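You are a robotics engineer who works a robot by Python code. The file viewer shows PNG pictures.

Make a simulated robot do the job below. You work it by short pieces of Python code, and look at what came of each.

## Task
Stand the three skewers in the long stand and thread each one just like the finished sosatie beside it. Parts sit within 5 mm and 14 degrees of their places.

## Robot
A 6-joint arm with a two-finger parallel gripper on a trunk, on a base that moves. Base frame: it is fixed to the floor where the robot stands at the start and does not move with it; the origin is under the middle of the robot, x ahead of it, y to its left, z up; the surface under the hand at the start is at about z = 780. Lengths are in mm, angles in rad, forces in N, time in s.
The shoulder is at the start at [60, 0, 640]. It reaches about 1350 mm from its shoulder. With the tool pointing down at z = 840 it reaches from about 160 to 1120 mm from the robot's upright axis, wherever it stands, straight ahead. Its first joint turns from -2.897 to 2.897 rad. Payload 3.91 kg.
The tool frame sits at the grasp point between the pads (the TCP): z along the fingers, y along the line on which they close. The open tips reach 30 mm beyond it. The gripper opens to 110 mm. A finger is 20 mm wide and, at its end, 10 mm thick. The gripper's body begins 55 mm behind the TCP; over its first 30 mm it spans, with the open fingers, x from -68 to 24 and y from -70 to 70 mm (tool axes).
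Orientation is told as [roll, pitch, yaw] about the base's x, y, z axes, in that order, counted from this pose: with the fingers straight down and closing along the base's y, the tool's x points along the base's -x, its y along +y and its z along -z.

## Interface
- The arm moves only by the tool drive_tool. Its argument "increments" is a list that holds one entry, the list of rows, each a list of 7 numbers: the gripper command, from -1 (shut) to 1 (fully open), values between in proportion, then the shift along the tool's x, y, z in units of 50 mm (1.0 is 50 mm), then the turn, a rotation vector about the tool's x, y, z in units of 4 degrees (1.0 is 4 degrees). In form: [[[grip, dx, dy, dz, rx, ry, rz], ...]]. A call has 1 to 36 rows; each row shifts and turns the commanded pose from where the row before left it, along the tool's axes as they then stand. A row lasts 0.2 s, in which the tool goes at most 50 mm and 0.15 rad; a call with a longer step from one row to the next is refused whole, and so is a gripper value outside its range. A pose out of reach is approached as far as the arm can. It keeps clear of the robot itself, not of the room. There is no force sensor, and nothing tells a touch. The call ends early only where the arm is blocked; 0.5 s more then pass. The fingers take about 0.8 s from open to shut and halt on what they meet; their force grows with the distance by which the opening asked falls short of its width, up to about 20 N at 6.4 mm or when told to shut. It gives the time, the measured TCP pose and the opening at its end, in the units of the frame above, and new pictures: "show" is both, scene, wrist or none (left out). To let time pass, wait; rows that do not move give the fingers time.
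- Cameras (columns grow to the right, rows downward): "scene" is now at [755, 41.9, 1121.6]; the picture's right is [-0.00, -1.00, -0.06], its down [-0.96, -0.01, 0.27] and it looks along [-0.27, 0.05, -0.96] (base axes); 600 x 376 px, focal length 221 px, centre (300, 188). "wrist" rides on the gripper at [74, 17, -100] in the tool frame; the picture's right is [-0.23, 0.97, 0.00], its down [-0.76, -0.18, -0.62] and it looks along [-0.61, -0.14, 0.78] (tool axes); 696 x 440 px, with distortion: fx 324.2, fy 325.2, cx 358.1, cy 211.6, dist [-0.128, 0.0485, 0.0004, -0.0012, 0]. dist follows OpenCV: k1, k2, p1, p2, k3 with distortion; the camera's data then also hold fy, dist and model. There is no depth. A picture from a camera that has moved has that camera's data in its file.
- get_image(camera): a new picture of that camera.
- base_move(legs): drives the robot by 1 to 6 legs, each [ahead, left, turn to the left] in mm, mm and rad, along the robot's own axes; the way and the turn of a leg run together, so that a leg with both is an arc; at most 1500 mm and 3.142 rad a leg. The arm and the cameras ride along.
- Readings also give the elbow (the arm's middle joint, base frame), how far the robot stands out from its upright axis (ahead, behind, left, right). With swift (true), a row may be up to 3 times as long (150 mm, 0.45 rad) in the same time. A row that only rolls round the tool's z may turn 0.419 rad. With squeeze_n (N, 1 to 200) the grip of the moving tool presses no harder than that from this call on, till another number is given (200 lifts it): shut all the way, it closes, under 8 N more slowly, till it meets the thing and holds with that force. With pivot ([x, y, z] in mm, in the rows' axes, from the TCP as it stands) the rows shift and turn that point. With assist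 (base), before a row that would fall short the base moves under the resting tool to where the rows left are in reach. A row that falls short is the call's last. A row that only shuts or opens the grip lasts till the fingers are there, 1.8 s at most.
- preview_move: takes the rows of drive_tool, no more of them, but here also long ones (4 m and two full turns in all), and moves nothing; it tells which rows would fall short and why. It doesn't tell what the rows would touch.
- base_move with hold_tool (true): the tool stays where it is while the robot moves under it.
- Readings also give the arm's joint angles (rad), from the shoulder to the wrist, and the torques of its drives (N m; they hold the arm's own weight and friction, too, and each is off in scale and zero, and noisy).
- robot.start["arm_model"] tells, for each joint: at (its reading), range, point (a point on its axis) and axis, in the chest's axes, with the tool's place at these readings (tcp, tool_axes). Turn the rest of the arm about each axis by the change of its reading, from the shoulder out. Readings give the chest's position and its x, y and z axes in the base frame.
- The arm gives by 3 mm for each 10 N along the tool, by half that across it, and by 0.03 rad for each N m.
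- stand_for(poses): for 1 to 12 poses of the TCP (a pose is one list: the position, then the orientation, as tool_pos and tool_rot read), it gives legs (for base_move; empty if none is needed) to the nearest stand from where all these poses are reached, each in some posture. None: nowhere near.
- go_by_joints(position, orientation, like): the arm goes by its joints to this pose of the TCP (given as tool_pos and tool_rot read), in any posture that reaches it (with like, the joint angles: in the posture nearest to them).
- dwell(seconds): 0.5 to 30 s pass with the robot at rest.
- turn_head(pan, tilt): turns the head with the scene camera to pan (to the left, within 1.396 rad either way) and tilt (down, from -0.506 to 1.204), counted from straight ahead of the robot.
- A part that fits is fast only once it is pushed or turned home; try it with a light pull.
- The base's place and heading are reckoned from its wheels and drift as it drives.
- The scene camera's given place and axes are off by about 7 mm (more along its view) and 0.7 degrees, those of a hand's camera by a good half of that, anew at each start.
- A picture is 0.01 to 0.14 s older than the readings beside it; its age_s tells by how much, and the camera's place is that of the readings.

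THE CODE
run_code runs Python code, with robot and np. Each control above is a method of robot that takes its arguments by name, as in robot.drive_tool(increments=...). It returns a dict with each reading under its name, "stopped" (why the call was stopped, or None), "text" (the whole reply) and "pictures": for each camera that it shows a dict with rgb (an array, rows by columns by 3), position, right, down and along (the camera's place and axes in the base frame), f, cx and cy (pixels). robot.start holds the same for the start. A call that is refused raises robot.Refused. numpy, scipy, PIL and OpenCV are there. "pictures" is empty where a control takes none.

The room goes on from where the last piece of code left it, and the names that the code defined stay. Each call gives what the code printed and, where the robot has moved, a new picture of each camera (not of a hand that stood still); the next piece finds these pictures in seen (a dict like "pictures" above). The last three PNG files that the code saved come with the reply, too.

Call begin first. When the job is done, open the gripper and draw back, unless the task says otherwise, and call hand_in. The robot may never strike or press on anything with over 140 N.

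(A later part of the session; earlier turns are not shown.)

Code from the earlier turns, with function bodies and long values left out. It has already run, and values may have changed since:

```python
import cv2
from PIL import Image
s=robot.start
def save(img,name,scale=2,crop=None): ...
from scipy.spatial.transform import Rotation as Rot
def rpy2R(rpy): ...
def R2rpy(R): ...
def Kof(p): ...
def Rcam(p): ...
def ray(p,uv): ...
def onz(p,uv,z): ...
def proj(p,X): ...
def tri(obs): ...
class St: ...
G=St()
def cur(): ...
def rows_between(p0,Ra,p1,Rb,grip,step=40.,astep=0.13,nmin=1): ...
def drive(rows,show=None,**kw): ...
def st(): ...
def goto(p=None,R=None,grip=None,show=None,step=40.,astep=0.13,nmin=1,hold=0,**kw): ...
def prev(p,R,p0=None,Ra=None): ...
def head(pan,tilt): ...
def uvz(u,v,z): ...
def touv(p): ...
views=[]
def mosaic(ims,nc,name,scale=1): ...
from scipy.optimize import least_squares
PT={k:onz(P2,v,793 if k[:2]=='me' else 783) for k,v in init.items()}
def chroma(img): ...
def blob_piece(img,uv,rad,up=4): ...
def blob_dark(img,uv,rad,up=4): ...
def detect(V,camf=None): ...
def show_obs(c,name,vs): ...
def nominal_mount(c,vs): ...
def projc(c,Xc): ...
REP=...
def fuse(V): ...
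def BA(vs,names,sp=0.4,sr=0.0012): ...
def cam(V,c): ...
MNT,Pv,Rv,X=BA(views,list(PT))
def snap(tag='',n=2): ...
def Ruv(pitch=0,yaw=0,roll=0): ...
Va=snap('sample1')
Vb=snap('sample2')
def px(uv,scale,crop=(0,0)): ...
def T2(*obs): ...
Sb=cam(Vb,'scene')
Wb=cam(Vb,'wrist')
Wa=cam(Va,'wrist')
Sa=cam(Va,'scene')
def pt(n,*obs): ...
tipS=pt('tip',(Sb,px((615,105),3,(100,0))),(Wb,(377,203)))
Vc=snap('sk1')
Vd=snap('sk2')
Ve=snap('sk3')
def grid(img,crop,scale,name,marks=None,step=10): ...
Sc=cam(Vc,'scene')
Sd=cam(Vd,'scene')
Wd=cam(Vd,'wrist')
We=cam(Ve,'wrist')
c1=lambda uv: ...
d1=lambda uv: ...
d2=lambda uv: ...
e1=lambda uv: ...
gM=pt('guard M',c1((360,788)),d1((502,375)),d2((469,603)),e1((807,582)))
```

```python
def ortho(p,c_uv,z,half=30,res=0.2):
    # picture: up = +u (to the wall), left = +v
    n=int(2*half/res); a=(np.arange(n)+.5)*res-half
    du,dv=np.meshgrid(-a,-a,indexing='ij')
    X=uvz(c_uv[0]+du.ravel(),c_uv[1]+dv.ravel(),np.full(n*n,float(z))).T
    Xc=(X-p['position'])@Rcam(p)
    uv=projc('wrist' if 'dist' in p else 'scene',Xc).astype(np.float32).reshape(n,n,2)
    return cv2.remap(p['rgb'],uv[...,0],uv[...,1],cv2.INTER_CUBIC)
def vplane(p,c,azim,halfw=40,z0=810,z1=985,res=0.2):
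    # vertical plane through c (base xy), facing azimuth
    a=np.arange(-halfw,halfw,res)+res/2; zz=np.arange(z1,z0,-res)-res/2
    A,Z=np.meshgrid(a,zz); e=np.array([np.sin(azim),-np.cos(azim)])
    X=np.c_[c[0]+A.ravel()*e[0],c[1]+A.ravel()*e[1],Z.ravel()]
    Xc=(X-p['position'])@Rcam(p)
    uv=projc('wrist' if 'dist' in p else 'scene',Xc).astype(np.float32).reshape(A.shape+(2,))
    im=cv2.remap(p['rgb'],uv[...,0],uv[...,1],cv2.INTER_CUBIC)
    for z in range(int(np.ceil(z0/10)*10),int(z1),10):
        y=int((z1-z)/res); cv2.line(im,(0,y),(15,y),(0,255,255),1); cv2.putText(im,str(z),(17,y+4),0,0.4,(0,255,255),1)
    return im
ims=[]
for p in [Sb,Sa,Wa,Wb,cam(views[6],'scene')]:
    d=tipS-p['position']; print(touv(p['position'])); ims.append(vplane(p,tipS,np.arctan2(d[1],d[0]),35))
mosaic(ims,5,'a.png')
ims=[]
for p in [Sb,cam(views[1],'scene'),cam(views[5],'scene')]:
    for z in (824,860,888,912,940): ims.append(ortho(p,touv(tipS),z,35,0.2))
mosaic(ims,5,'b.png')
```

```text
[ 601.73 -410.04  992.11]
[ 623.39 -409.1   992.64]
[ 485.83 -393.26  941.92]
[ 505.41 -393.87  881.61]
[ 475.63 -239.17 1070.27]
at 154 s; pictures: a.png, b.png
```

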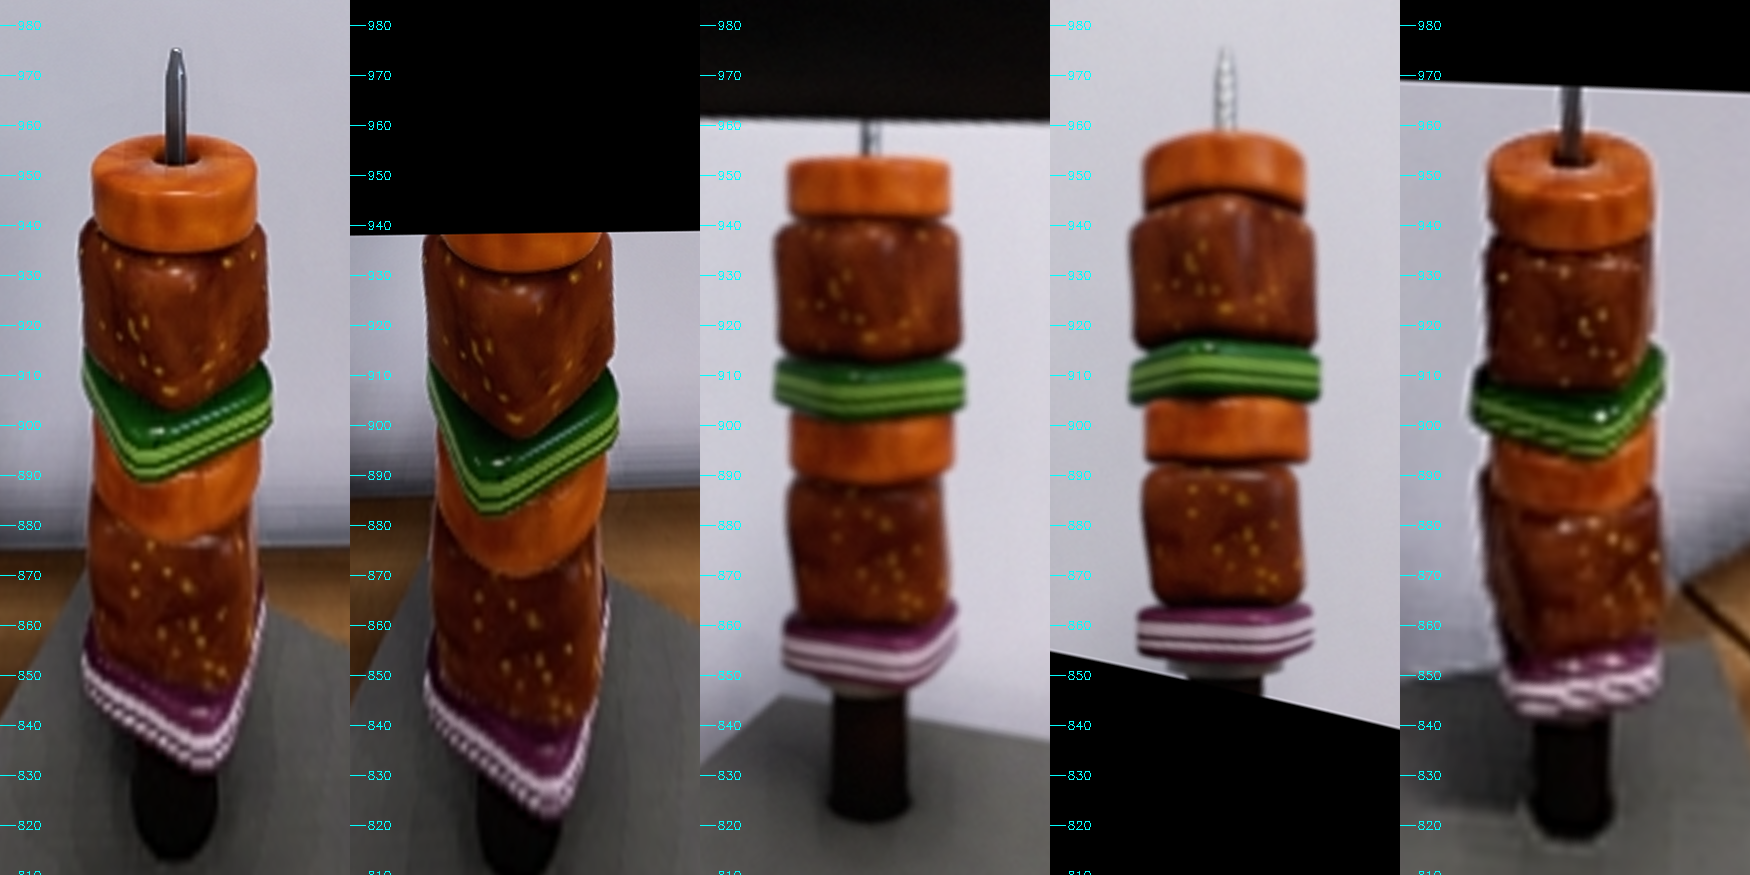

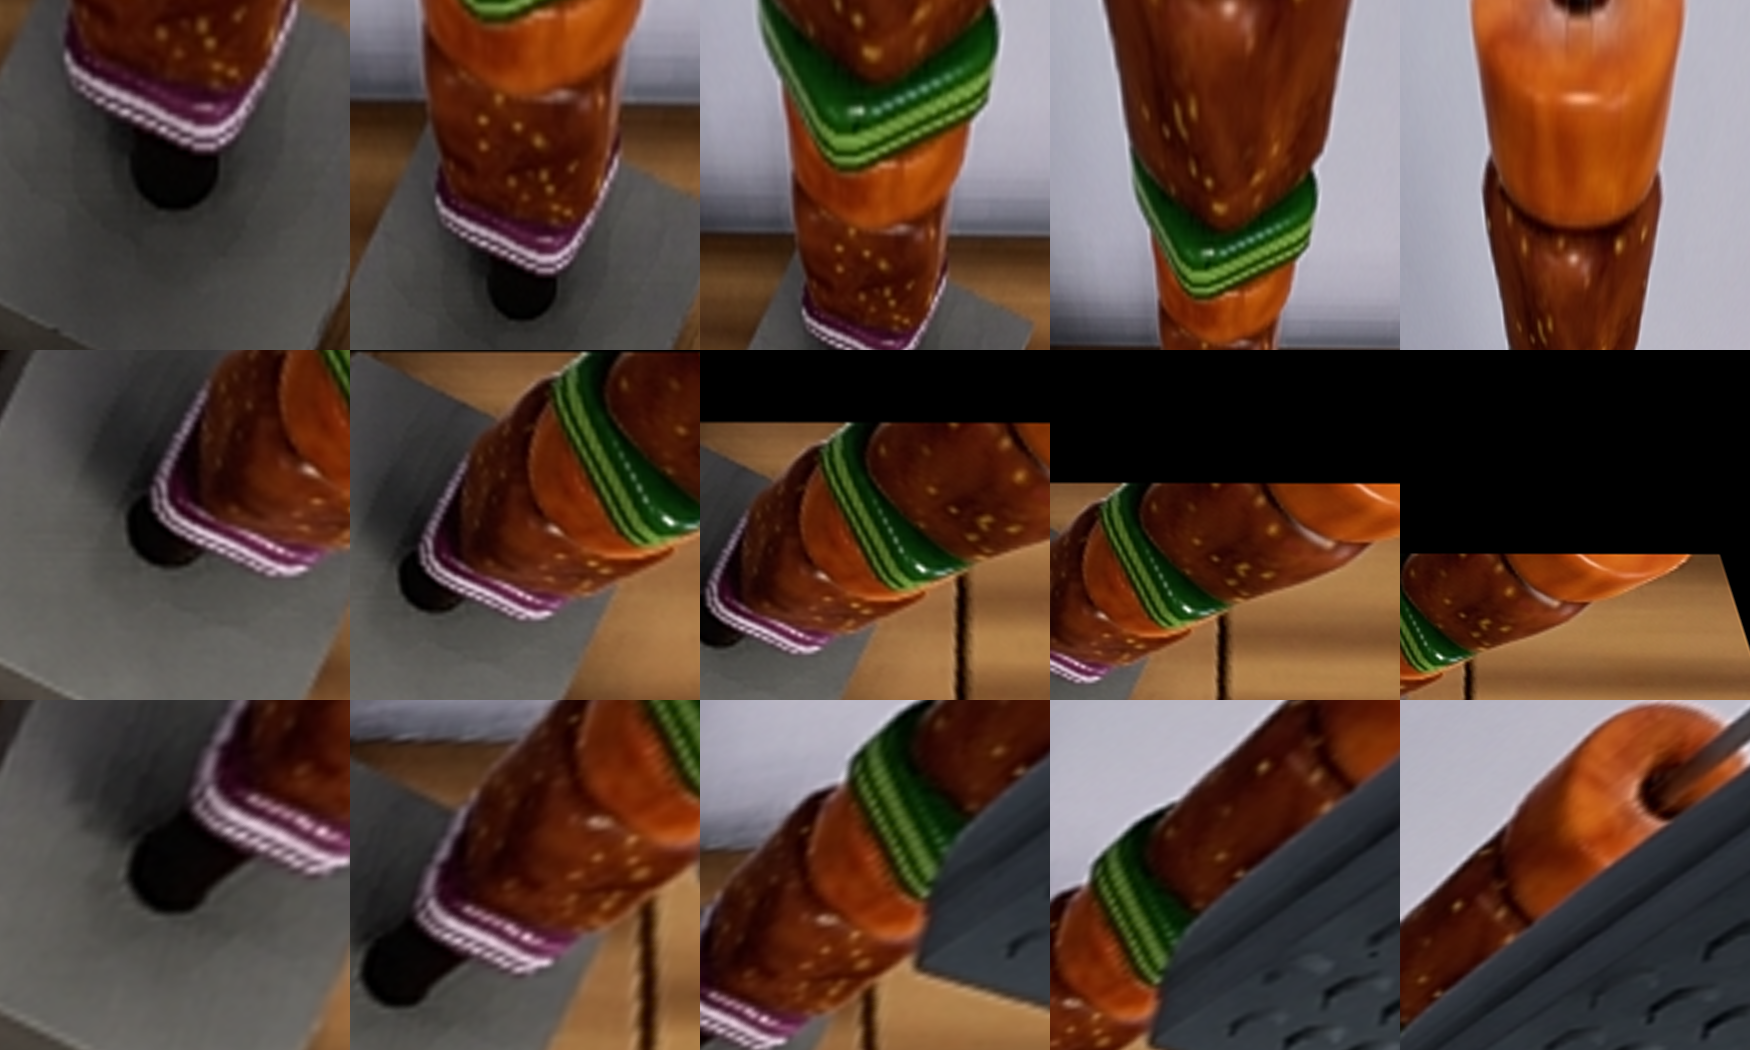

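```python
def tcam(c,V=None):
    p=dict((V or views[0])[c]); Rc=MNT[c][1]
    p.update(position=MNT[c][0],right=Rc[:,0],down=Rc[:,1],along=Rc[:,2]); return p
TS,TW=tcam('scene'),tcam('wrist')
for n,a,b in [('+y,-x',(127,657),(1003,452)),('+y,+x',(177,768),(1003,337)),('-y,-x',(1064,657),(320,580)),('-y,+x',(1015,768),(273,487))]:
    print(n,tri([(TS,px(a,3,(100,0))),(TW,px(b,3,(150,0)))]))
for uv in [(120,290),(620,215),(78,372),(686,293),(95,376),(660,312)]:
    v=ray(TW,uv); o=TW['position']; print(uv,o+v*(24-o[0])/v[0],o+v*(-55-o[2])/v[2])
goto(uvz(520,-80,960),Ruv(-0.3))
tops=[]
for v in (-170,-290,-410):
    goto(uvz(520,v,930),Ruv(-0.53)); tops.append(snap('top'))
ims=[]
H={'on':10,'me':27,'ap':13,'gp':10}
for k in PT:
    if k[0]=='h': continue
    c=touv(PT[k]); V=min(tops,key=lambda V:abs(touv(V['p'])[1]-c[1]))
    im=ortho(cam(V,'scene'),c,788.5+H[k[:2]]-1.5,30,0.2); cv2.putText(im,k,(5,20),0,0.7,(255,255,0),2)
    cv2.drawMarker(im,(150,150),(0,255,255),cv2.MARKER_CROSS,12); ims.append(im)
mosaic(ims,6,'a.png')
```

```text
+y,-x (array([-8.96, 56.29, 29.52]), [array([-2.,  0.]), array([-1.2, -0.5])])
+y,+x (array([ 9.71, 56.37, 29.63]), [array([-1.2,  0.1]), array([-0.9, -0.3])])
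-y,-x (array([ -8.75, -54.77,  29.58]), [array([0.3, 0. ]), array([ 0.1, -0.1])])
-y,+x (array([  9.65, -54.77,  29.46]), [array([0.3, 0.1]), array([ 0.2, -0.1])])
(120, 290) [ 24.   -55.33 -55.31] [ 23.69 -55.79 -55.  ]
(620, 215) [ 24.    56.48 -56.66] [ 22.24  58.02 -55.  ]
(78, 372) [ 24.   -51.68 -75.55] [ -13.48 -104.2   -55.  ]
(686, 293) [ 24.    54.96 -74.68] [-10.73  84.42 -55.  ]
(95, 376) [ 24.   -46.81 -76.69] [ -17.4  -100.56  -55.  ]
(660, 312) [ 24.    49.62 -77.09] [-18.85  81.14 -55.  ]
at 161 s; pictures: scene, wrist, a.png
```

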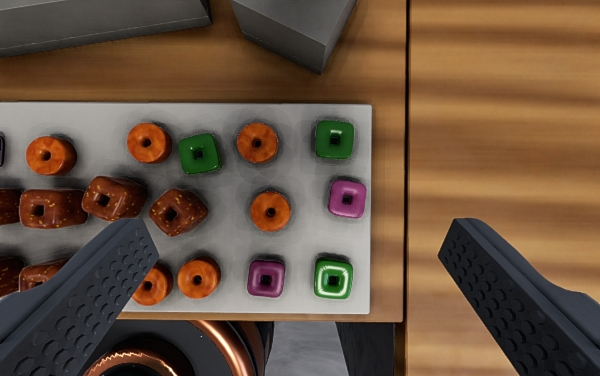

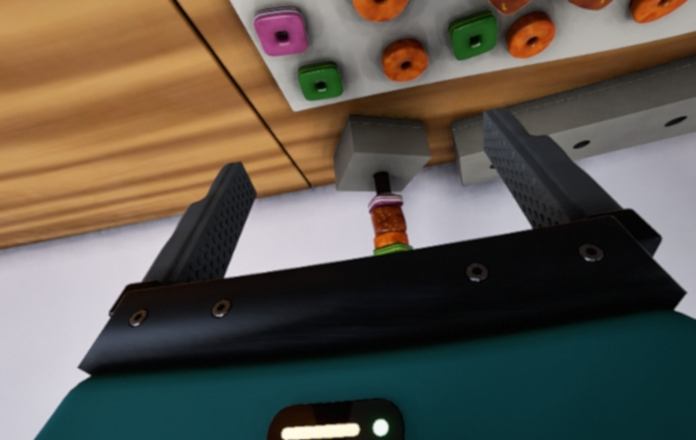

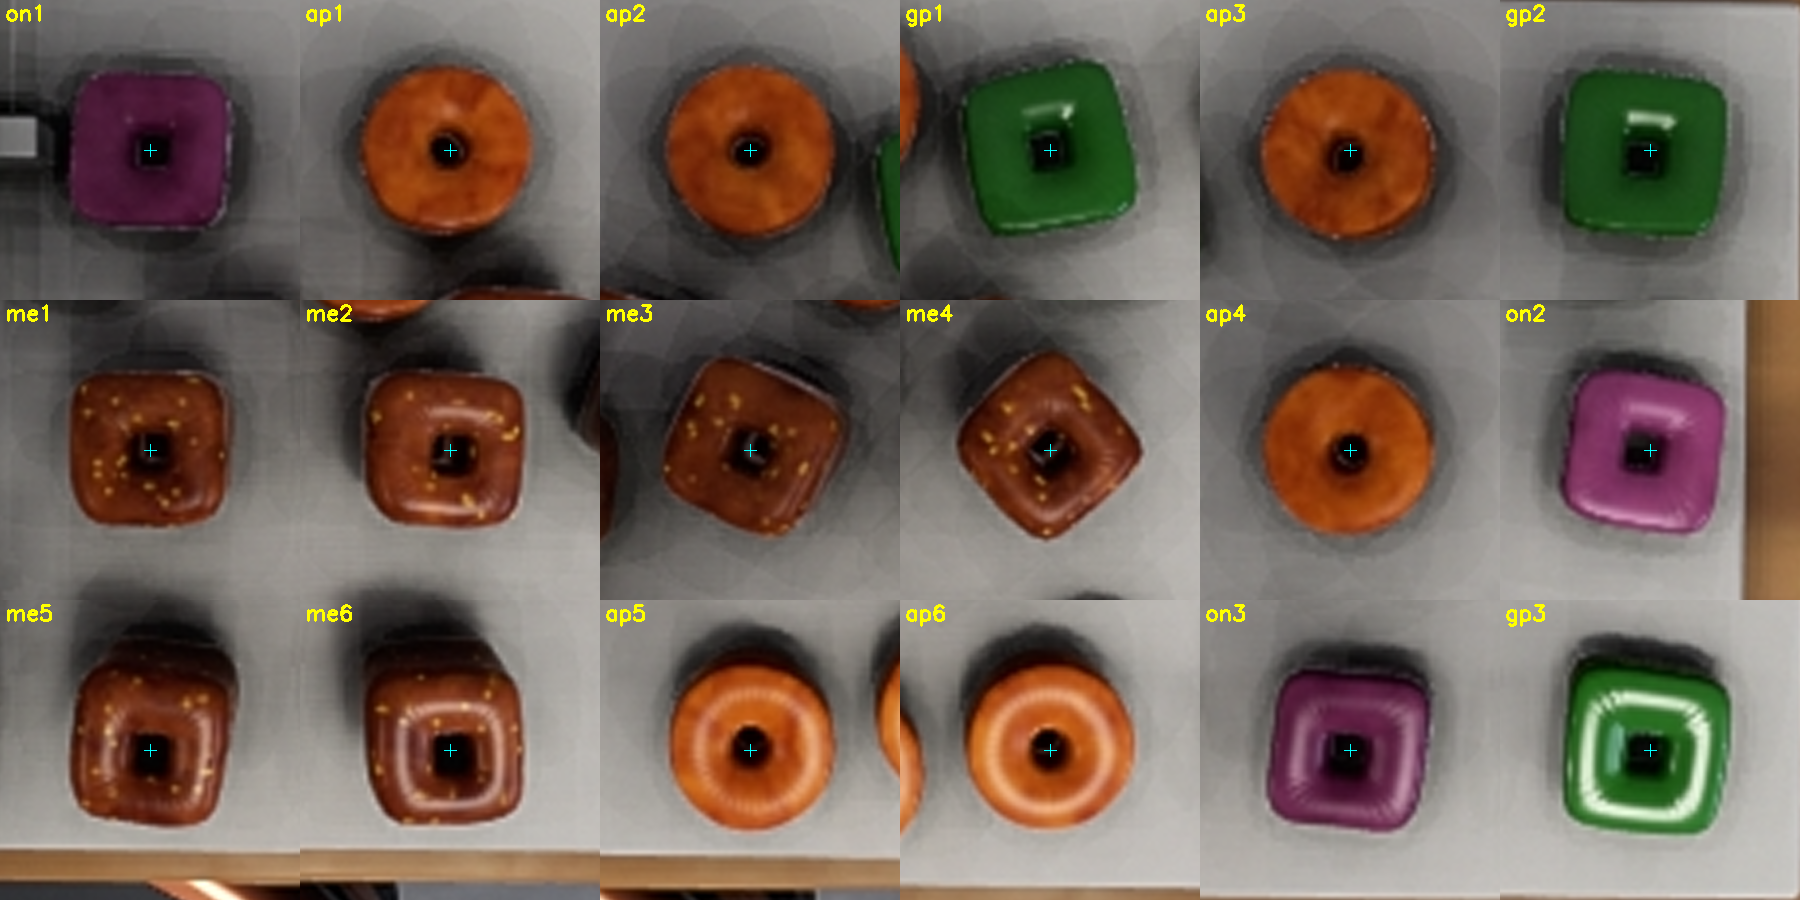

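```python
goto(uvz(470,-150,1000),Ruv(-0.5))
goto(uvz(450,-60,1020),Ruv(-0.8)); Vf=snap('card1')
goto(uvz(450,-200,960),Ruv(-0.9,0.5)); Vg=snap('card2')
save(Vf['scene']['rgb'],'a.png',2);save(Vg['scene']['rgb'],'b.png',2)
```

```text
at 168 s; pictures: scene, wrist, a.png, b.png
```

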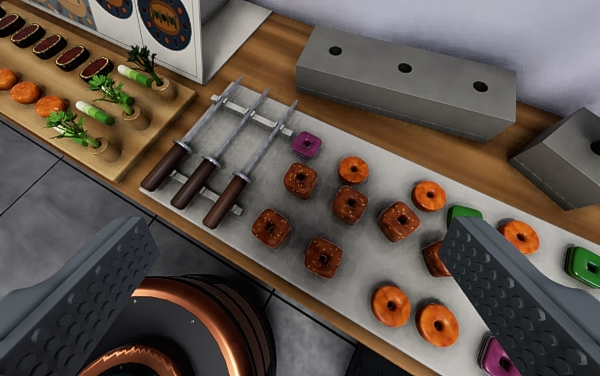

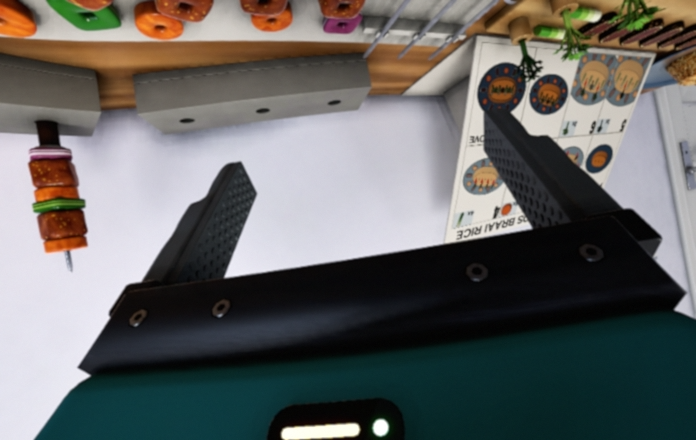

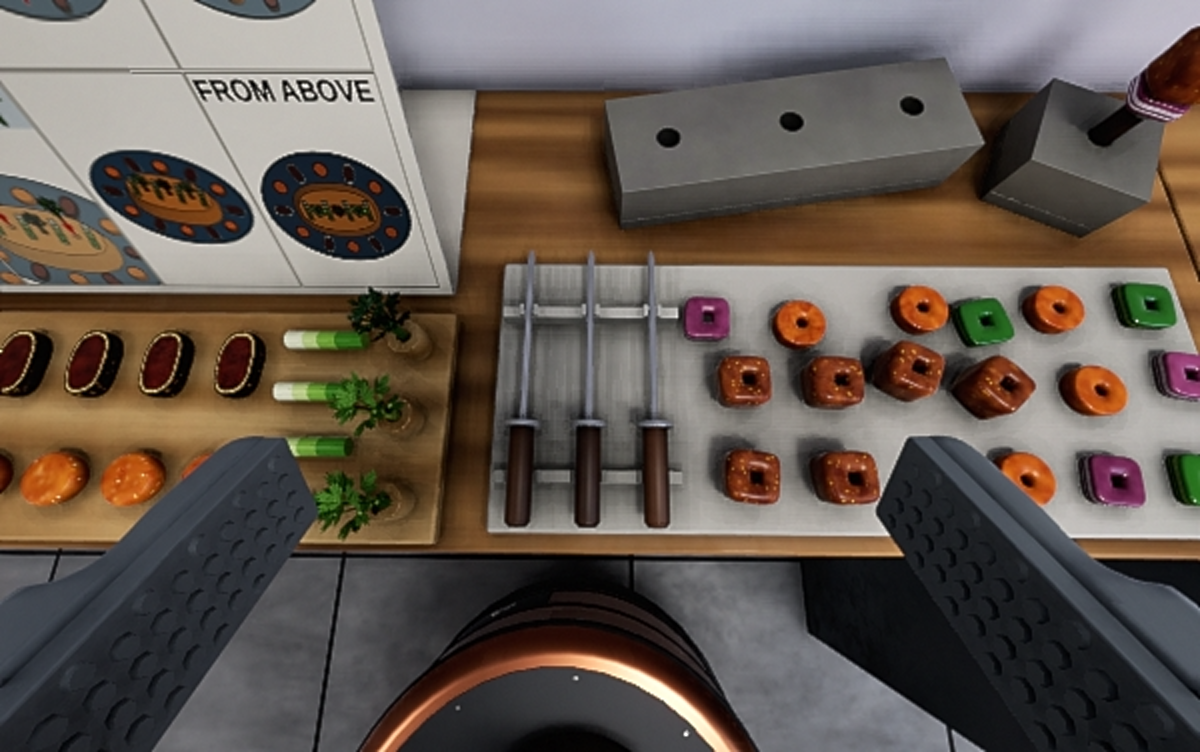

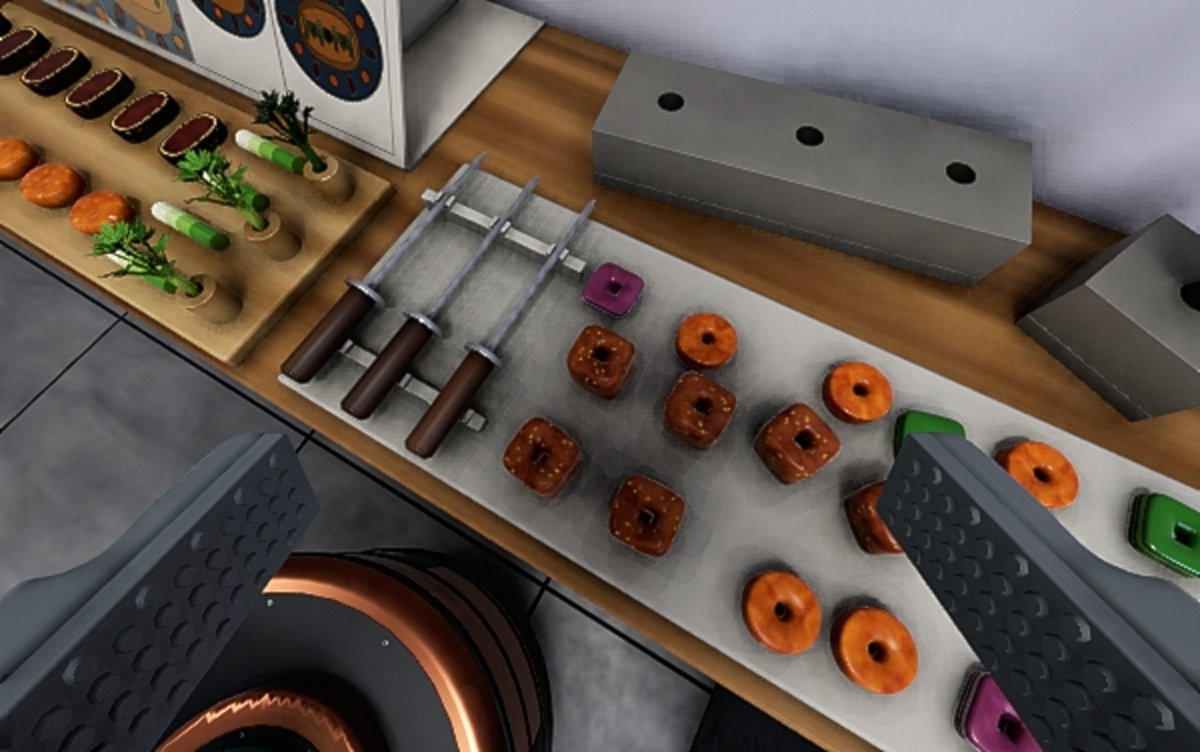

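```python
Sf=cam(Vf,'scene');Sg=cam(Vg,'scene');Wg=cam(Vg,'wrist')
f1=lambda uv:(Sf,px(uv,2));g1=lambda uv:(Sg,px(uv,2))
cb=pt('card bottom',f1((453,294)),g1((408,170)),(Wg,(476,35)))
pt('card back',f1((475,91)),g1((546,23)))
for uv in [(372,0)]:
    v=touv(ray(*f1(uv)));o=touv(Sf['position']); print('card edge',o+v*(touv(cb)[1]-o[1])/v[1])
v=touv(ray(Wg,(444,243)));o=touv(Wg['position']); print('card edge top',o+v*(touv(cb)[1]-o[1])/v[1])
pt('parsley',f1((385,305)),g1((290,110)));pt('parsley2',f1((370,395)),g1((215,175)));pt('holder',f1((403,335)),g1((322,168)))
for a,b in [((532,251),(484,152)),((591,251),(538,177)),((651,251),(595,200))]: pt('tip',f1(a),g1(b))
for a,b in [((606,100),(631,53)),((621,193),(593,130)),((984,143),(1031,242)),((945,58),(1032,143)),((622,228),(594,184))]: pt('stand',f1(a),g1(b))
for V in views[12:]: V['obs']=detect(V,cam)
use=[V for V in views if len(V['obs'])>5]
for V in use: V['p'],V['R']=fuse(V)
MNT,Pv,Rv,X=BA(use,list(PT),0.35,0.0008); PT.update(X)
for V,p,R in zip(use,Pv,Rv): V['p'],V['R']=p,R
for k in X: print(k,touv(X[k]))
```

```text
card bottom [545.48 284.39 783.28] uvz [613.02  51.36 783.28] [array([ 0.4, -0.3]), array([-0.8, -0.4]), array([-0.2, -0.6])]
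card back [723.51 357.8  779.5 ] uvz [805.58  50.22 779.5 ] [array([ 0. , -0.2]), array([-0.1,  0.2])]
card edge [698.08  51.36 925.67]
card edge top [ 760.86   51.36 1039.57]
parsley [503.02 280.58 852.97] uvz [572.38  64.27 852.97] [array([-0. ,  0.1]), array([ 0.1, -0.1])]
parsley2 [453.56 261.67 852.92] uvz [519.46  65.94 852.92] [array([-0.2,  0.9]), array([ 0.7, -0.7])]
holder [498.   287.13 810.8 ] uvz [570.29  72.24 810.8 ] [array([ 0. , -0.1]), array([-0.1,  0.1])]
tip [588.   236.08 807.59] uvz [633.55  -9.63 807.59] [array([ 0. , -0.1]), array([-0.1,  0.1])]
tip [604.8  198.51 805.03] uvz [634.51 -50.78 805.03] [array([-0. ,  0.1]), array([ 0.1, -0.1])]
tip [620.89 159.35 805.91] uvz [634.22 -93.11 805.91] [array([ 0.1, -0.2]), array([-0.1,  0.2])]
stand [711.17 231.38 823.89] uvz [745.33 -61.6  823.89] [array([-0.2,  0.9]), array([ 0.5, -0.8])]
stand [645.99 192.75 821.29] uvz [670.28 -72.01 821.29] [array([ 0.1, -0.4]), array([-0.2,  0.3])]
stand [778.16 -28.73 824.94] uvz [ 706.53 -327.38  824.94] [array([ 0.2, -0.2]), array([-0.4,  0.2])]
stand [843.45  11.94 825.45] uvz [ 782.47 -315.11  825.45] [array([ 0.1, -0.2]), array([-0.2,  0.2])]
stand [644.63 190.04 781.02] uvz [667.98 -73.99 781.02] [array([-0.2,  0.5]), array([ 0.4, -0.5])]
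mount [-0.56  0.1   0.74 -3.77 -0.37  1.41 -3.61 -2.74 -0.1  -2.8   9.94 -5.09] 
sd [0.22 0.2  0.3  0.76 0.57 0.69 0.3  0.26 0.33 0.88 0.74 0.64]
median res [np.float64(0.2450794799074321), np.float64(0.31678602581157644)] pose dev [0.24 0.2  0.31 0.32 0.28 0.5 ]
on1 [ 586.85 -131.18  796.72]
ap1 [ 581.5  -194.82  796.07]
ap2 [ 592.53 -280.52  795.9 ]
gp1 [ 583.25 -323.35  794.46]
ap3 [ 592.53 -374.21  795.69]
gp2 [ 595.49 -440.14  794.26]
me1 [ 538.26 -149.65  805.53]
me2 [ 537.76 -207.34  805.83]
me3 [ 545.49 -257.89  805.74]
me4 [ 534.4  -310.39  805.98]
ap4 [ 533.93 -385.05  795.93]
on2 [ 544.5  -450.94  795.89]
me5 [ 478.51 -148.86  805.52]
me6 [ 477.81 -206.6   805.38]
ap5 [ 471.24 -280.81  796.61]
ap6 [ 476.82 -322.85  796.38]
on3 [ 476.21 -380.78  796.27]
gp3 [ 475.59 -438.46  794.62]
hL [ 713.04 -106.36  824.22]
hM [ 726.79 -195.06  823.9 ]
hR [ 740.13 -283.81  823.97]
at 168 s; pictures: none, as the robot has not moved
```

```python
def pose_from(V,src):
    if src=='tool': return V['pm'],V['Rm']
    if src=='fuse': return fuse(V)
    R=Rcam(V[src])@REP[src][1].T; return V[src]['position']-R@REP[src][0],R
for src in('tool','scene','wrist','fuse'):
    vs=[dict(V) for V in use]
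    for V in vs: V['p'],V['R']=pose_from(V,src)
    print(src); BA(vs,list(PT),0.02,0.00003)
AM=s['arm_model']; JI=[0,1,3,4,5,6]
ax=np.array(AM['axis'])[JI];ax/=np.linalg.norm(ax,axis=1)[:,None];ap=np.array(AM['point'])[JI];q0=np.array(AM['at'])[JI];QR=np.array(AM['range'])[JI]
CH=np.array(s['chest position']);CR=np.array(s['chest axes']).T
def fk(q,pts=False):
    p=np.array(AM['tcp'],float);R=np.array(AM['tool_axes']).T;P=ap.copy()
    for i in range(5,-1,-1):
        M=Rot.from_rotvec(ax[i]*(q[i]-q0[i])).as_matrix(); p=ap[i]+M@(p-ap[i]);R=M@R;P[i+1:]=ap[i]+(P[i+1:]-ap[i])@M.T
    return (CH+CR@p,CR@R) if not pts else CH+P@CR.T
def ik(p,R,q):
    def f(q):
        a,b=fk(q); return np.r_[a-p,300*Rot.from_matrix(b@R.T).as_rotvec()]
    return least_squares(f,q).x
def qnow(): return np.array(G.r['joint angles'])[JI]
def qpath(way,n=6,verbose=True):
    q=qnow();p0,Ra=G.cp,G.cR;out=[]
    for p,R in way:
        rv=Rot.from_matrix(Ra.T@R).as_rotvec()
        for t in np.arange(1,n+1)/n:
            q=ik(p0+(p-p0)*t,Ra@Rot.from_rotvec(rv*t).as_matrix(),q);out.append(q)
        if verbose: print(q,'LIMIT' if ((np.array(out[-n:])<QR[:,0])|(np.array(out[-n:])>QR[:,1])).any() else '','min|q6|',np.abs(np.array(out[-n:])[:,4]).min().round(2))
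        p0,Ra=p,R
    return np.array(out)
print([np.round(fk(np.array(V['q'])[JI])[0]-V['p'],1) for V in views[::3]])
A_=np.radians(23);GP=np.array([0,0,20.])
for k,v in (('hR',-92),('hM',-50),('hL',-9)):
    Rp=Ruv(A_);Ri=Ruv(A_-np.pi/2,0.25)
    qpath([(uvz(533,v,807)-Rp@GP,Rp),(uvz(533,v,1000),Rp),(uvz(600,-200,1000),Ri),(PT[k]+[0,0,100]-Ri@GP,Ri),(PT[k]+[0,0,50]-Ri@GP,Ri)])
```

```text
tool
mount [-1.69 -0.87  1.93 -7.64 -2.45  0.33 -4.73 -2.51  0.39  0.28  8.66 -8.08] 
sd [0.13 0.12 0.09 0.51 0.38 0.25 0.21 0.22 0.17 0.67 0.58 0.39]
median res [np.float64(0.568857521663965), np.float64(1.064268275520721)] pose dev [0.01 0.01 0.   0.   0.   0.  ]
scene
mount [-0.88  0.36  0.53 -4.55 -0.12  1.84 -3.79 -2.12 -0.53 -2.33  8.6  -5.65] 
sd [0.11 0.1  0.09 0.42 0.32 0.23 0.19 0.17 0.13 0.61 0.45 0.31]
median res [np.float64(0.2621480454132054), np.float64(0.45971468489668443)] pose dev [0. 0. 0. 0. 0. 0.]
wrist
mount [-0.98  0.84  0.08 -5.18  1.    2.44 -4.36 -2.74 -1.06 -0.65  9.34 -4.26] 
sd [0.14 0.13 0.11 0.54 0.39 0.29 0.23 0.2  0.16 0.7  0.54 0.36]
median res [np.float64(0.6513078774395152), np.float64(0.8410078821516807)] pose dev [0.01 0.01 0.   0.01 0.   0.  ]
fuse
mount [-0.92  0.36  0.74 -4.81  0.17  1.43 -3.78 -2.41 -0.3  -2.38  9.52 -5.86] 
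sd [0.12 0.11 0.09 0.46 0.34 0.24 0.21 0.18 0.14 0.66 0.47 0.34]
median res [np.float64(0.34030093211794893), np.float64(0.6478833441213309)] pose dev [0.01 0.01 0.   0.   0.   0.  ]
[array([-3. , -0.3,  2.4]), array([-2.8, -1. ,  1.7]), array([-1.8,  0.1,  1.7]), array([-3.1, -0.6,  3.7]), array([-3. , -0.9,  2.5]), array([-1.3, -1. ,  1.1]), array([-2.5, -1.1,  1.8]), array([-1.3, -0.5,  0.8])]
[-0.28  0.03  2.03 -0.05  1.48 -0.11]  min|q6| 1.04
[-0.27 -0.05  1.79 -0.05  1.8  -0.12]  min|q6| 1.53
[ 0.16 -0.25  2.18  1.35  0.74 -1.66]  min|q6| 0.74
[ 0.17  0.04  2.02  1.5   0.74 -1.87]  min|q6| 0.74
[ 0.17  0.08  2.08  1.6   0.74 -2.01]  min|q6| 0.74
[-0.35  0.03  2.03 -0.02  1.48 -0.04]  min|q6| 1.03
[-0.35 -0.06  1.8  -0.02  1.8  -0.05]  min|q6| 1.54
[ 0.16 -0.25  2.18  1.35  0.74 -1.66]  min|q6| 0.74
[ 0.04 -0.05  2.12  1.57  0.63 -1.88]  min|q6| 0.63
[ 0.04 -0.    2.18  1.7   0.63 -2.05]  min|q6| 0.63
[-0.42  0.03  2.04  0.01  1.48  0.02]  min|q6| 1.02
[-0.42 -0.06  1.8   0.01  1.8   0.03]  min|q6| 1.54
[ 0.16 -0.25  2.18  1.35  0.74 -1.66]  min|q6| 0.73
[-0.11 -0.12  2.19  1.65  0.49 -1.89]  min|q6| 0.49
[-0.11 -0.08  2.25  1.84  0.51 -2.1 ]  min|q6| 0.49
at 168 s; pictures: none, as the robot has not moved
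```

```python
def fuse(V):
    R=Rcam(V['scene'])@REP['scene'][1].T; return V['scene']['position']-R@REP['scene'][0],R
for V in views: V['p'],V['R']=fuse(V)
MNT,Pv,Rv,X=BA(use,list(PT),0.15,0.0004); PT.update(X)
for k in ('hL','hM','hR','on1','me1','ap1','gp1'): print(k,touv(PT[k]))
TS,TW=tcam('scene'),tcam('wrist')
for n,a,b in [('+y,-x',(127,657),(1003,452)),('+y,+x',(177,768),(1003,337)),('-y,-x',(1064,657),(320,580)),('-y,+x',(1015,768),(273,487))]:
    print(n,tri([(TS,px(a,3,(100,0))),(TW,px(b,3,(150,0)))])[0])
def gapv(mm): return float(np.clip(mm/55.-1,-1,1))
def perr(V,p,R,pt=np.zeros(3)):
    return (V['p']+V['R']@pt)-(p+R@pt), Rot.from_matrix(V['R']@R.T).as_rotvec()
G.bp=np.zeros(3);G.br=np.zeros(3)
def move(p,R,**kw):
    # p,R wanted; bias terms are added to the command
    return goto(np.array(p)+G.bp,Rot.from_rotvec(G.br).as_matrix()@R,**kw)
def servo(p,R,tol=0.35,rtol=0.003,it=4,pt=np.zeros(3),gain=0.8,verbose=True,**kw):
    for i in range(it+1):
        move(p,R,**kw); V=snap('servo',1); ep,er=perr(V,p,R,pt)
        if verbose: print('  err uvz',touv(ep),'mrad',er*1000)
        if (np.linalg.norm(ep)<tol and np.linalg.norm(er)<rtol) or i==it: break
        dr=-gain*er if np.linalg.norm(er)>rtol*0.6 else np.zeros(3)
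        G.br=G.br+dr; G.bp=G.bp-gain*ep-np.cross(dr,R@pt)
        if np.linalg.norm(G.bp)>8 or np.linalg.norm(G.br)>0.03: raise RuntimeError('bias too large')
    return V
Sc,Sd,Wd,We,Sf,Sg=cam(Vc,'scene'),cam(Vd,'scene'),cam(Vd,'wrist'),cam(Ve,'wrist'),cam(Vf,'scene'),cam(Vg,'scene')
gL=pt('guard L',c1((135,787)),d1((882,298)),d2((265,603)),e1((982,553)))
gM=pt('guard M',c1((360,788)),d1((502,375)),d2((469,603)),e1((807,582)))
gR=pt('guard R',c1((587,790)),d1((132,455)),d2((674,604)),e1((632,612)))
tL=pt('tip',f1((532,251)),g1((484,152)),c1((78,25)),d1((820,970)));tM=pt('tip',f1((591,251)),g1((538,177)),c1((339,25)));tR=pt('tip',f1((651,251)),g1((595,200)),c1((601,25)))
goto(uvz(520,-92,960),Ruv(0),grip=gapv(22))
Rp=Ruv(A_,-0.008)
V=servo(uvz(533,-92,807+45)-Rp@GP,Rp,pt=GP); print(G.bp,G.br,V['gap'])
```

```text
mount [-0.71  0.25  0.54 -4.07 -0.38  1.83 -3.68 -2.36 -0.41 -2.64  9.1  -5.19] 
sd [0.16 0.14 0.16 0.59 0.43 0.39 0.24 0.21 0.19 0.75 0.55 0.43]
median res [np.float64(0.23129673100073228), np.float64(0.3631855029620304)] pose dev [0.07 0.08 0.09 0.11 0.11 0.16]
hL [ 713.31 -106.27  824.3 ]
hM [ 726.97 -195.03  824.03]
hR [ 740.25 -283.88  824.13]
on1 [ 587.01 -130.99  796.84]
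me1 [ 538.38 -149.44  805.63]
ap1 [ 581.62 -194.67  796.2 ]
gp1 [ 583.21 -323.31  794.72]
+y,-x [-9.11 56.08 28.67]
+y,+x [ 9.41 56.18 28.82]
-y,-x [ -8.88 -54.13  28.68]
-y,+x [  9.37 -54.15  28.57]
guard L [474.44 189.8  808.54] uvz [510.93  -8.4  808.54] [array([0.1, 0.2]), array([-0.4,  1.1]), array([-0.8, -0.2]), array([-0.2, -0.9])]
guard M [489.97 151.62 808.3 ] uvz [510.48 -49.62 808.3 ] [array([0.1, 0.1]), array([0.1, 0.5]), array([-0.4, -0.1]), array([-0.3, -0.3])]
guard R [505.47 113.   808.21] uvz [509.85 -91.23 808.21] [array([0.1, 0. ]), array([0.2, 0.3]), array([0.1, 0. ]), array([ 0.1, -0.3])]
tip [587.98 236.37 807.38] uvz [633.65  -9.36 807.38] [array([ 0.2, -0.1]), array([-0.1,  0.1]), array([-0.1, -0.1]), array([ 0.2, -0.1])]
tip [604.7  198.84 804.69] uvz [634.55 -50.44 804.69] [array([0. , 0.2]), array([-0. , -0.1]), array([-0. , -0.3])]
tip [620.59 159.66 805.58] uvz [634.06 -92.71 805.58] [array([0., 0.]), array([-0.4,  0.3]), array([ 0.4, -0.8])]
  err uvz [-0.52  2.16 -2.85] mrad [-0.57  6.05 -0.1 ]
  err uvz [ 0.49  0.19 -0.71] mrad [ 2.26 -1.04 -0.04]
  err uvz [-0.59  0.2   0.28] mrad [ 2.21 -1.19  0.  ]
  err uvz [ 0.45 -0.66 -0.11] mrad [ 2.26 -1.04 -0.04]
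  err uvz [ 0.45  0.52 -0.28] mrad [-9.96  4.79 -0.17]
[ 0.67 -1.26  2.71] [-0. -0.  0.] 22.0
at 176 s; pictures: scene, wrist
```

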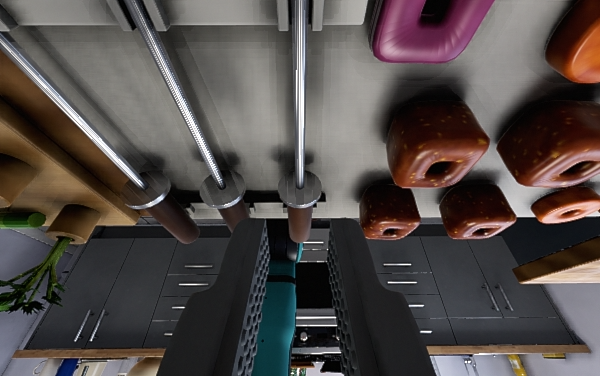

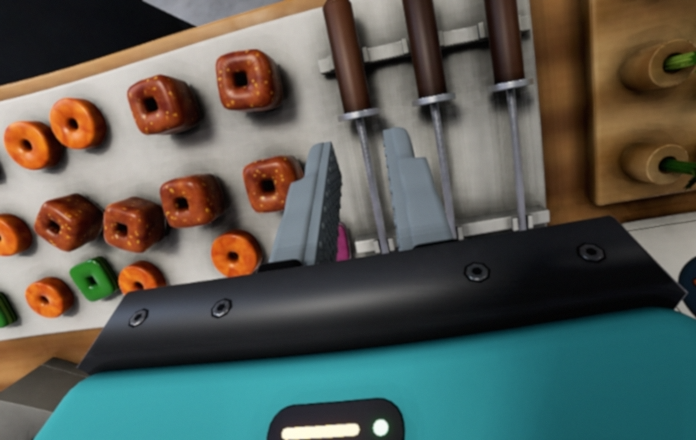

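```python
def sample(p,X):
    sh=X.shape[:-1]; Xc=(X.reshape(-1,3)-p['position'])@Rcam(p)
    uv=projc('wrist' if 'dist' in p else 'scene',Xc).astype(np.float32); uv[Xc[:,2]<5]=-100
    uv=uv.reshape(sh+(2,))
    return cv2.remap(p['rgb'],uv[...,0],uv[...,1],cv2.INTER_CUBIC)
def strip(p,a,b,s0,s1,half=14,res=0.125,side=None):
    # picture along the line a->b, across: normal to the line and to the view
    t=(b-a)/np.linalg.norm(b-a); n=np.cross(t,(a+b)/2-p['position']); n/=np.linalg.norm(n)
    S,W=np.meshgrid(np.arange(s0,s1,res),np.arange(-half,half,res)+res/2)
    im=sample(p,a+S[...,None]*t+W[...,None]*n).copy(); h=im.shape[0]//2
    for x in range(0,im.shape[1],40): cv2.line(im,(x,h),(x+6,h),(0,255,255),1)
    cv2.line(im,(int(-s0/res),0),(int(-s0/res),20),(0,255,255),1)
    cv2.putText(im,str(np.round(touv(n),2)),(5,15),0,0.5,(0,255,255),1)
    return im
goto(uvz(520,-92,930),Ruv(0),grip=1.0)
goto(uvz(535,-150,900),Ruv(-0.53,0,0.4)); V1=snap('skside1')
goto(uvz(535,-20,920),Ruv(-0.53,0,-0.3)); V2=snap('skside2')
a=uvz(509.9,-91.2,806.5);b=uvz(634,-92.6,806.5)
mosaic([strip(p,a,b,-70,130) for p in (cam(V1,'scene'),cam(V2,'scene'),Sc,Sg,cam(tops[0],'scene'))],1,'a.png')
```

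```text
at 182 s; pictures: scene, wrist, a.png
```

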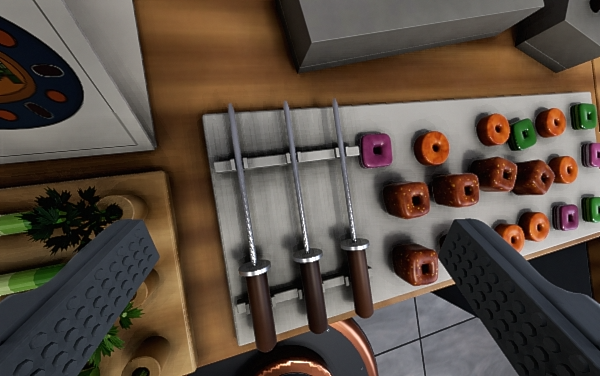

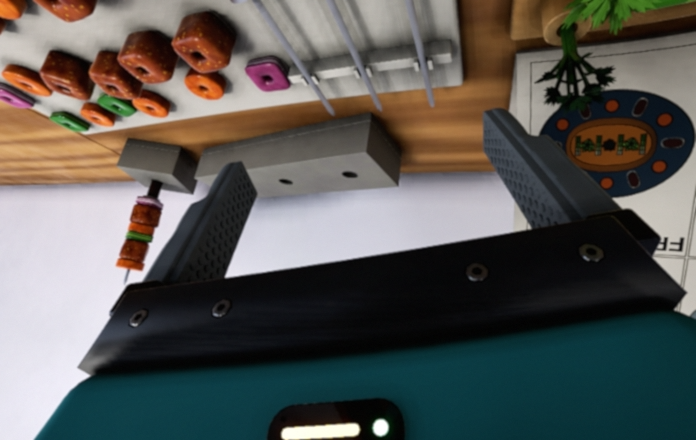

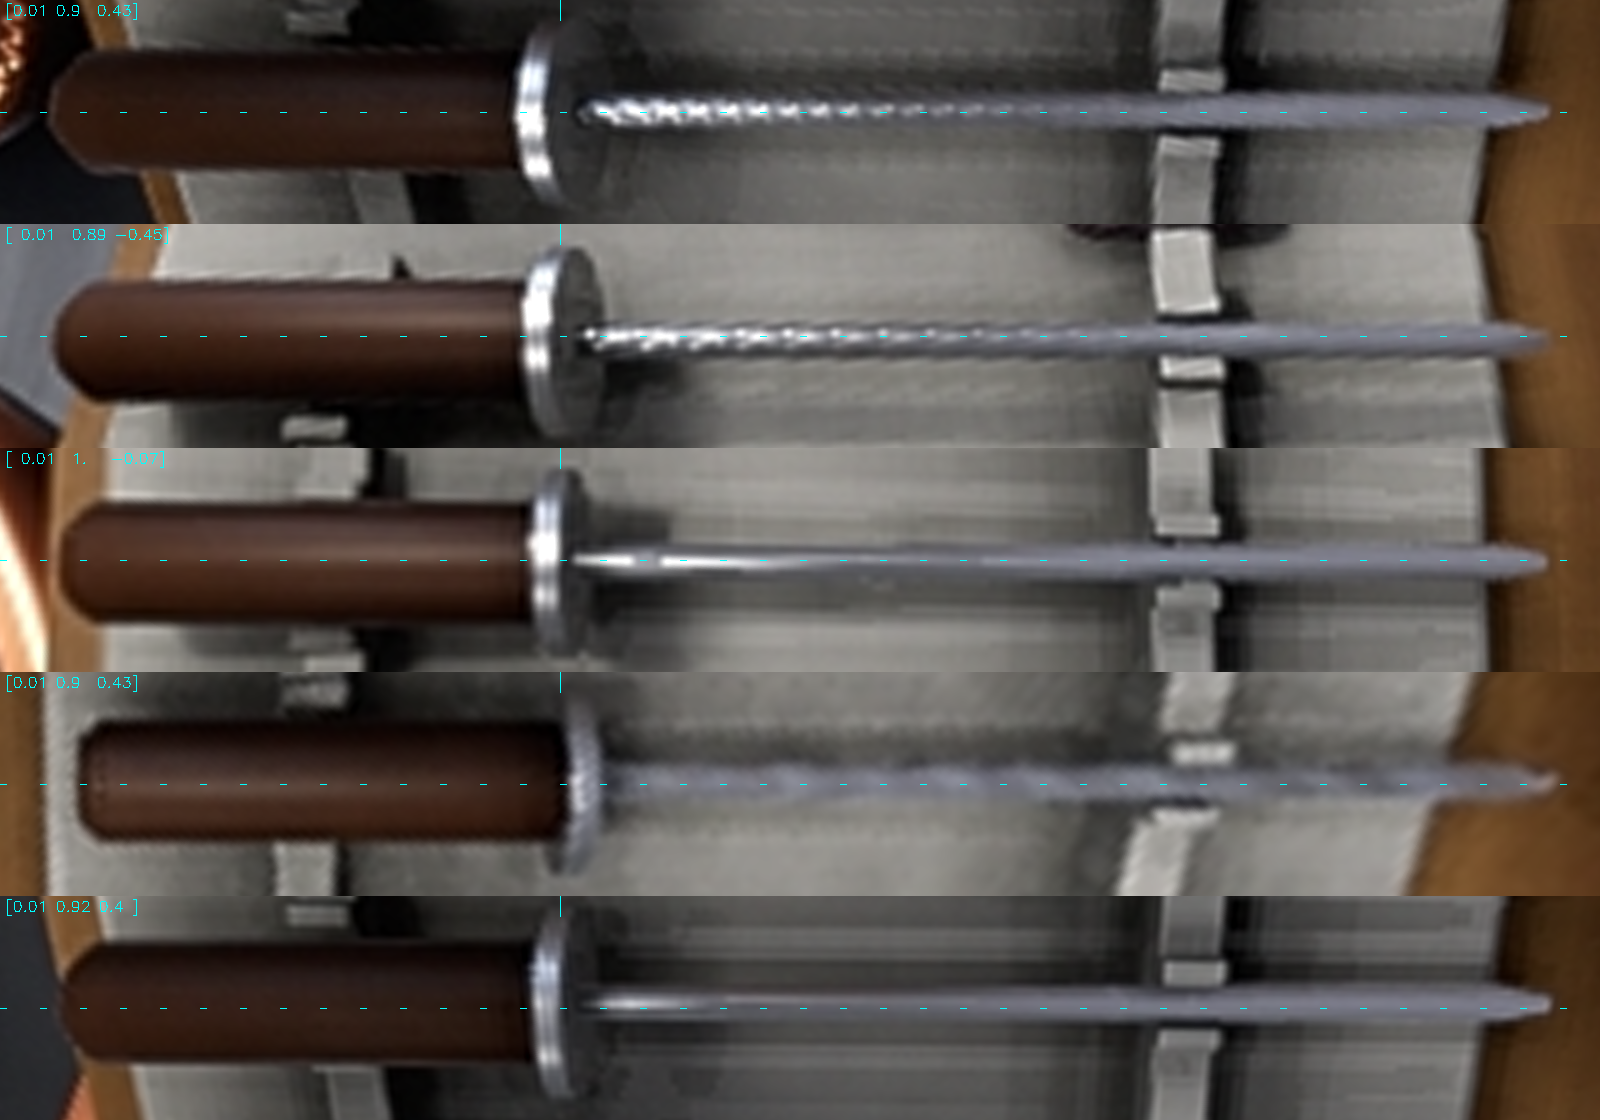

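```python
SK={'R':(509.9,-91.1),'M':(510.4,-49.5),'L':(510.9,-8.1)}
GP=np.array([0,0.0,19.])
def sk_approach(k,roll=0):
    u,v=SK[k]
    Rp=Rot.from_rotvec(uvz(1,-0.011,0)*roll).as_matrix()@Ruv(A_,-0.011); g=uvz(u+23,v-0.25,806.1)
    G.bp[:]=0;G.br[:]=0
    move(g+[0,0,100]-Rp@GP,Rp,grip=gapv(20))
    V=servo(g+[0,0,30]-Rp@GP,Rp,pt=GP,it=1,tol=0.6,rtol=0.006)
    move(g+[0,0,8]-Rp@GP,Rp,step=10)
    V=servo(g-Rp@GP,Rp,pt=GP,it=1,tol=0.7,rtol=0.012,step=5)
    return V
goto(uvz(520,-92,930),Ruv(0))
V=sk_approach('R')
```

```text
err uvz [ 1.88  2.93 -1.85] mrad [ 2.74  4.13 -2.45]
  err uvz [ 0.68  0.16 -1.3 ] mrad [-5.69  1.56 -2.47]
  err uvz [-0.48 -0.02  0.71] mrad [-5.73  1.66 -2.29]
  err uvz [-0.53  0.11 -0.49] mrad [-5.73  1.66 -2.29]
at 191 s; pictures: scene, wrist
```

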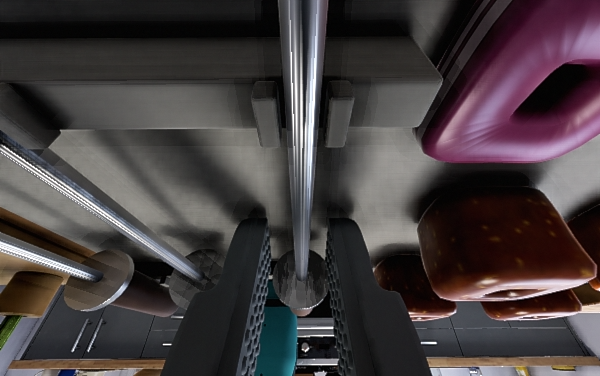

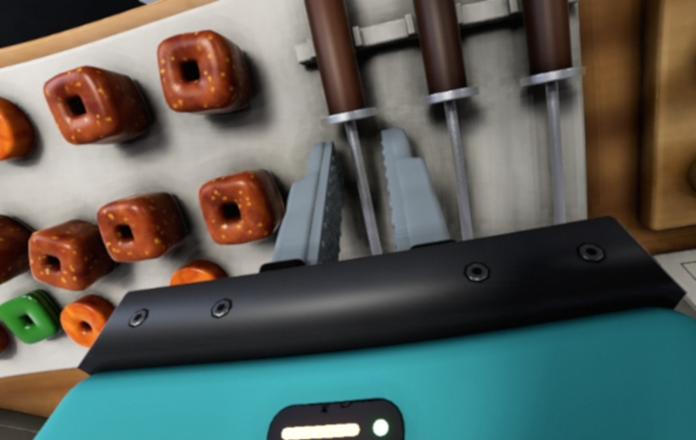

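```python
def setgrip(g,hold=2,**kw):
    G.grip=g; return drive([[float(g),0,0,0,0,0,0]]*(1+hold),**kw)
def sk_grab(k):
    setgrip(-1.0,3,squeeze_n=200); Va=snap('closed')
    u,v=SK[k]; g=uvz(u,v,806.1); t=uvz(1,-0.011,0);t/=np.linalg.norm(t)
    G.skg=Va['R'].T@(g-Va['p']); G.skt=Va['R'].T@t
    print('gap',Va['gap'],'guard in tool',G.skg,'dir',G.skt)
    goto(G.cp+[0,0,20],step=7); goto(G.cp+[0,0,80],step=25); Vb=snap('lifted'); print('gap',Vb['gap'])
    ims=[]
    for V in (Va,Vb):
        ims.append(np.vstack([strip(tcam(c,V),G.skg,G.skg+G.skt*40,-65,80,15) for c in('scene','wrist')]))
    mosaic(ims,1,'a.png'); return Va,Vb
Va,Vb=sk_grab('R')
```

```text
gap 3.2 guard in tool [20.8  -0.18 27.32] dir [-0.92  0.   -0.4 ]
gap 3.2
at 195 s; pictures: scene, wrist, a.png
```

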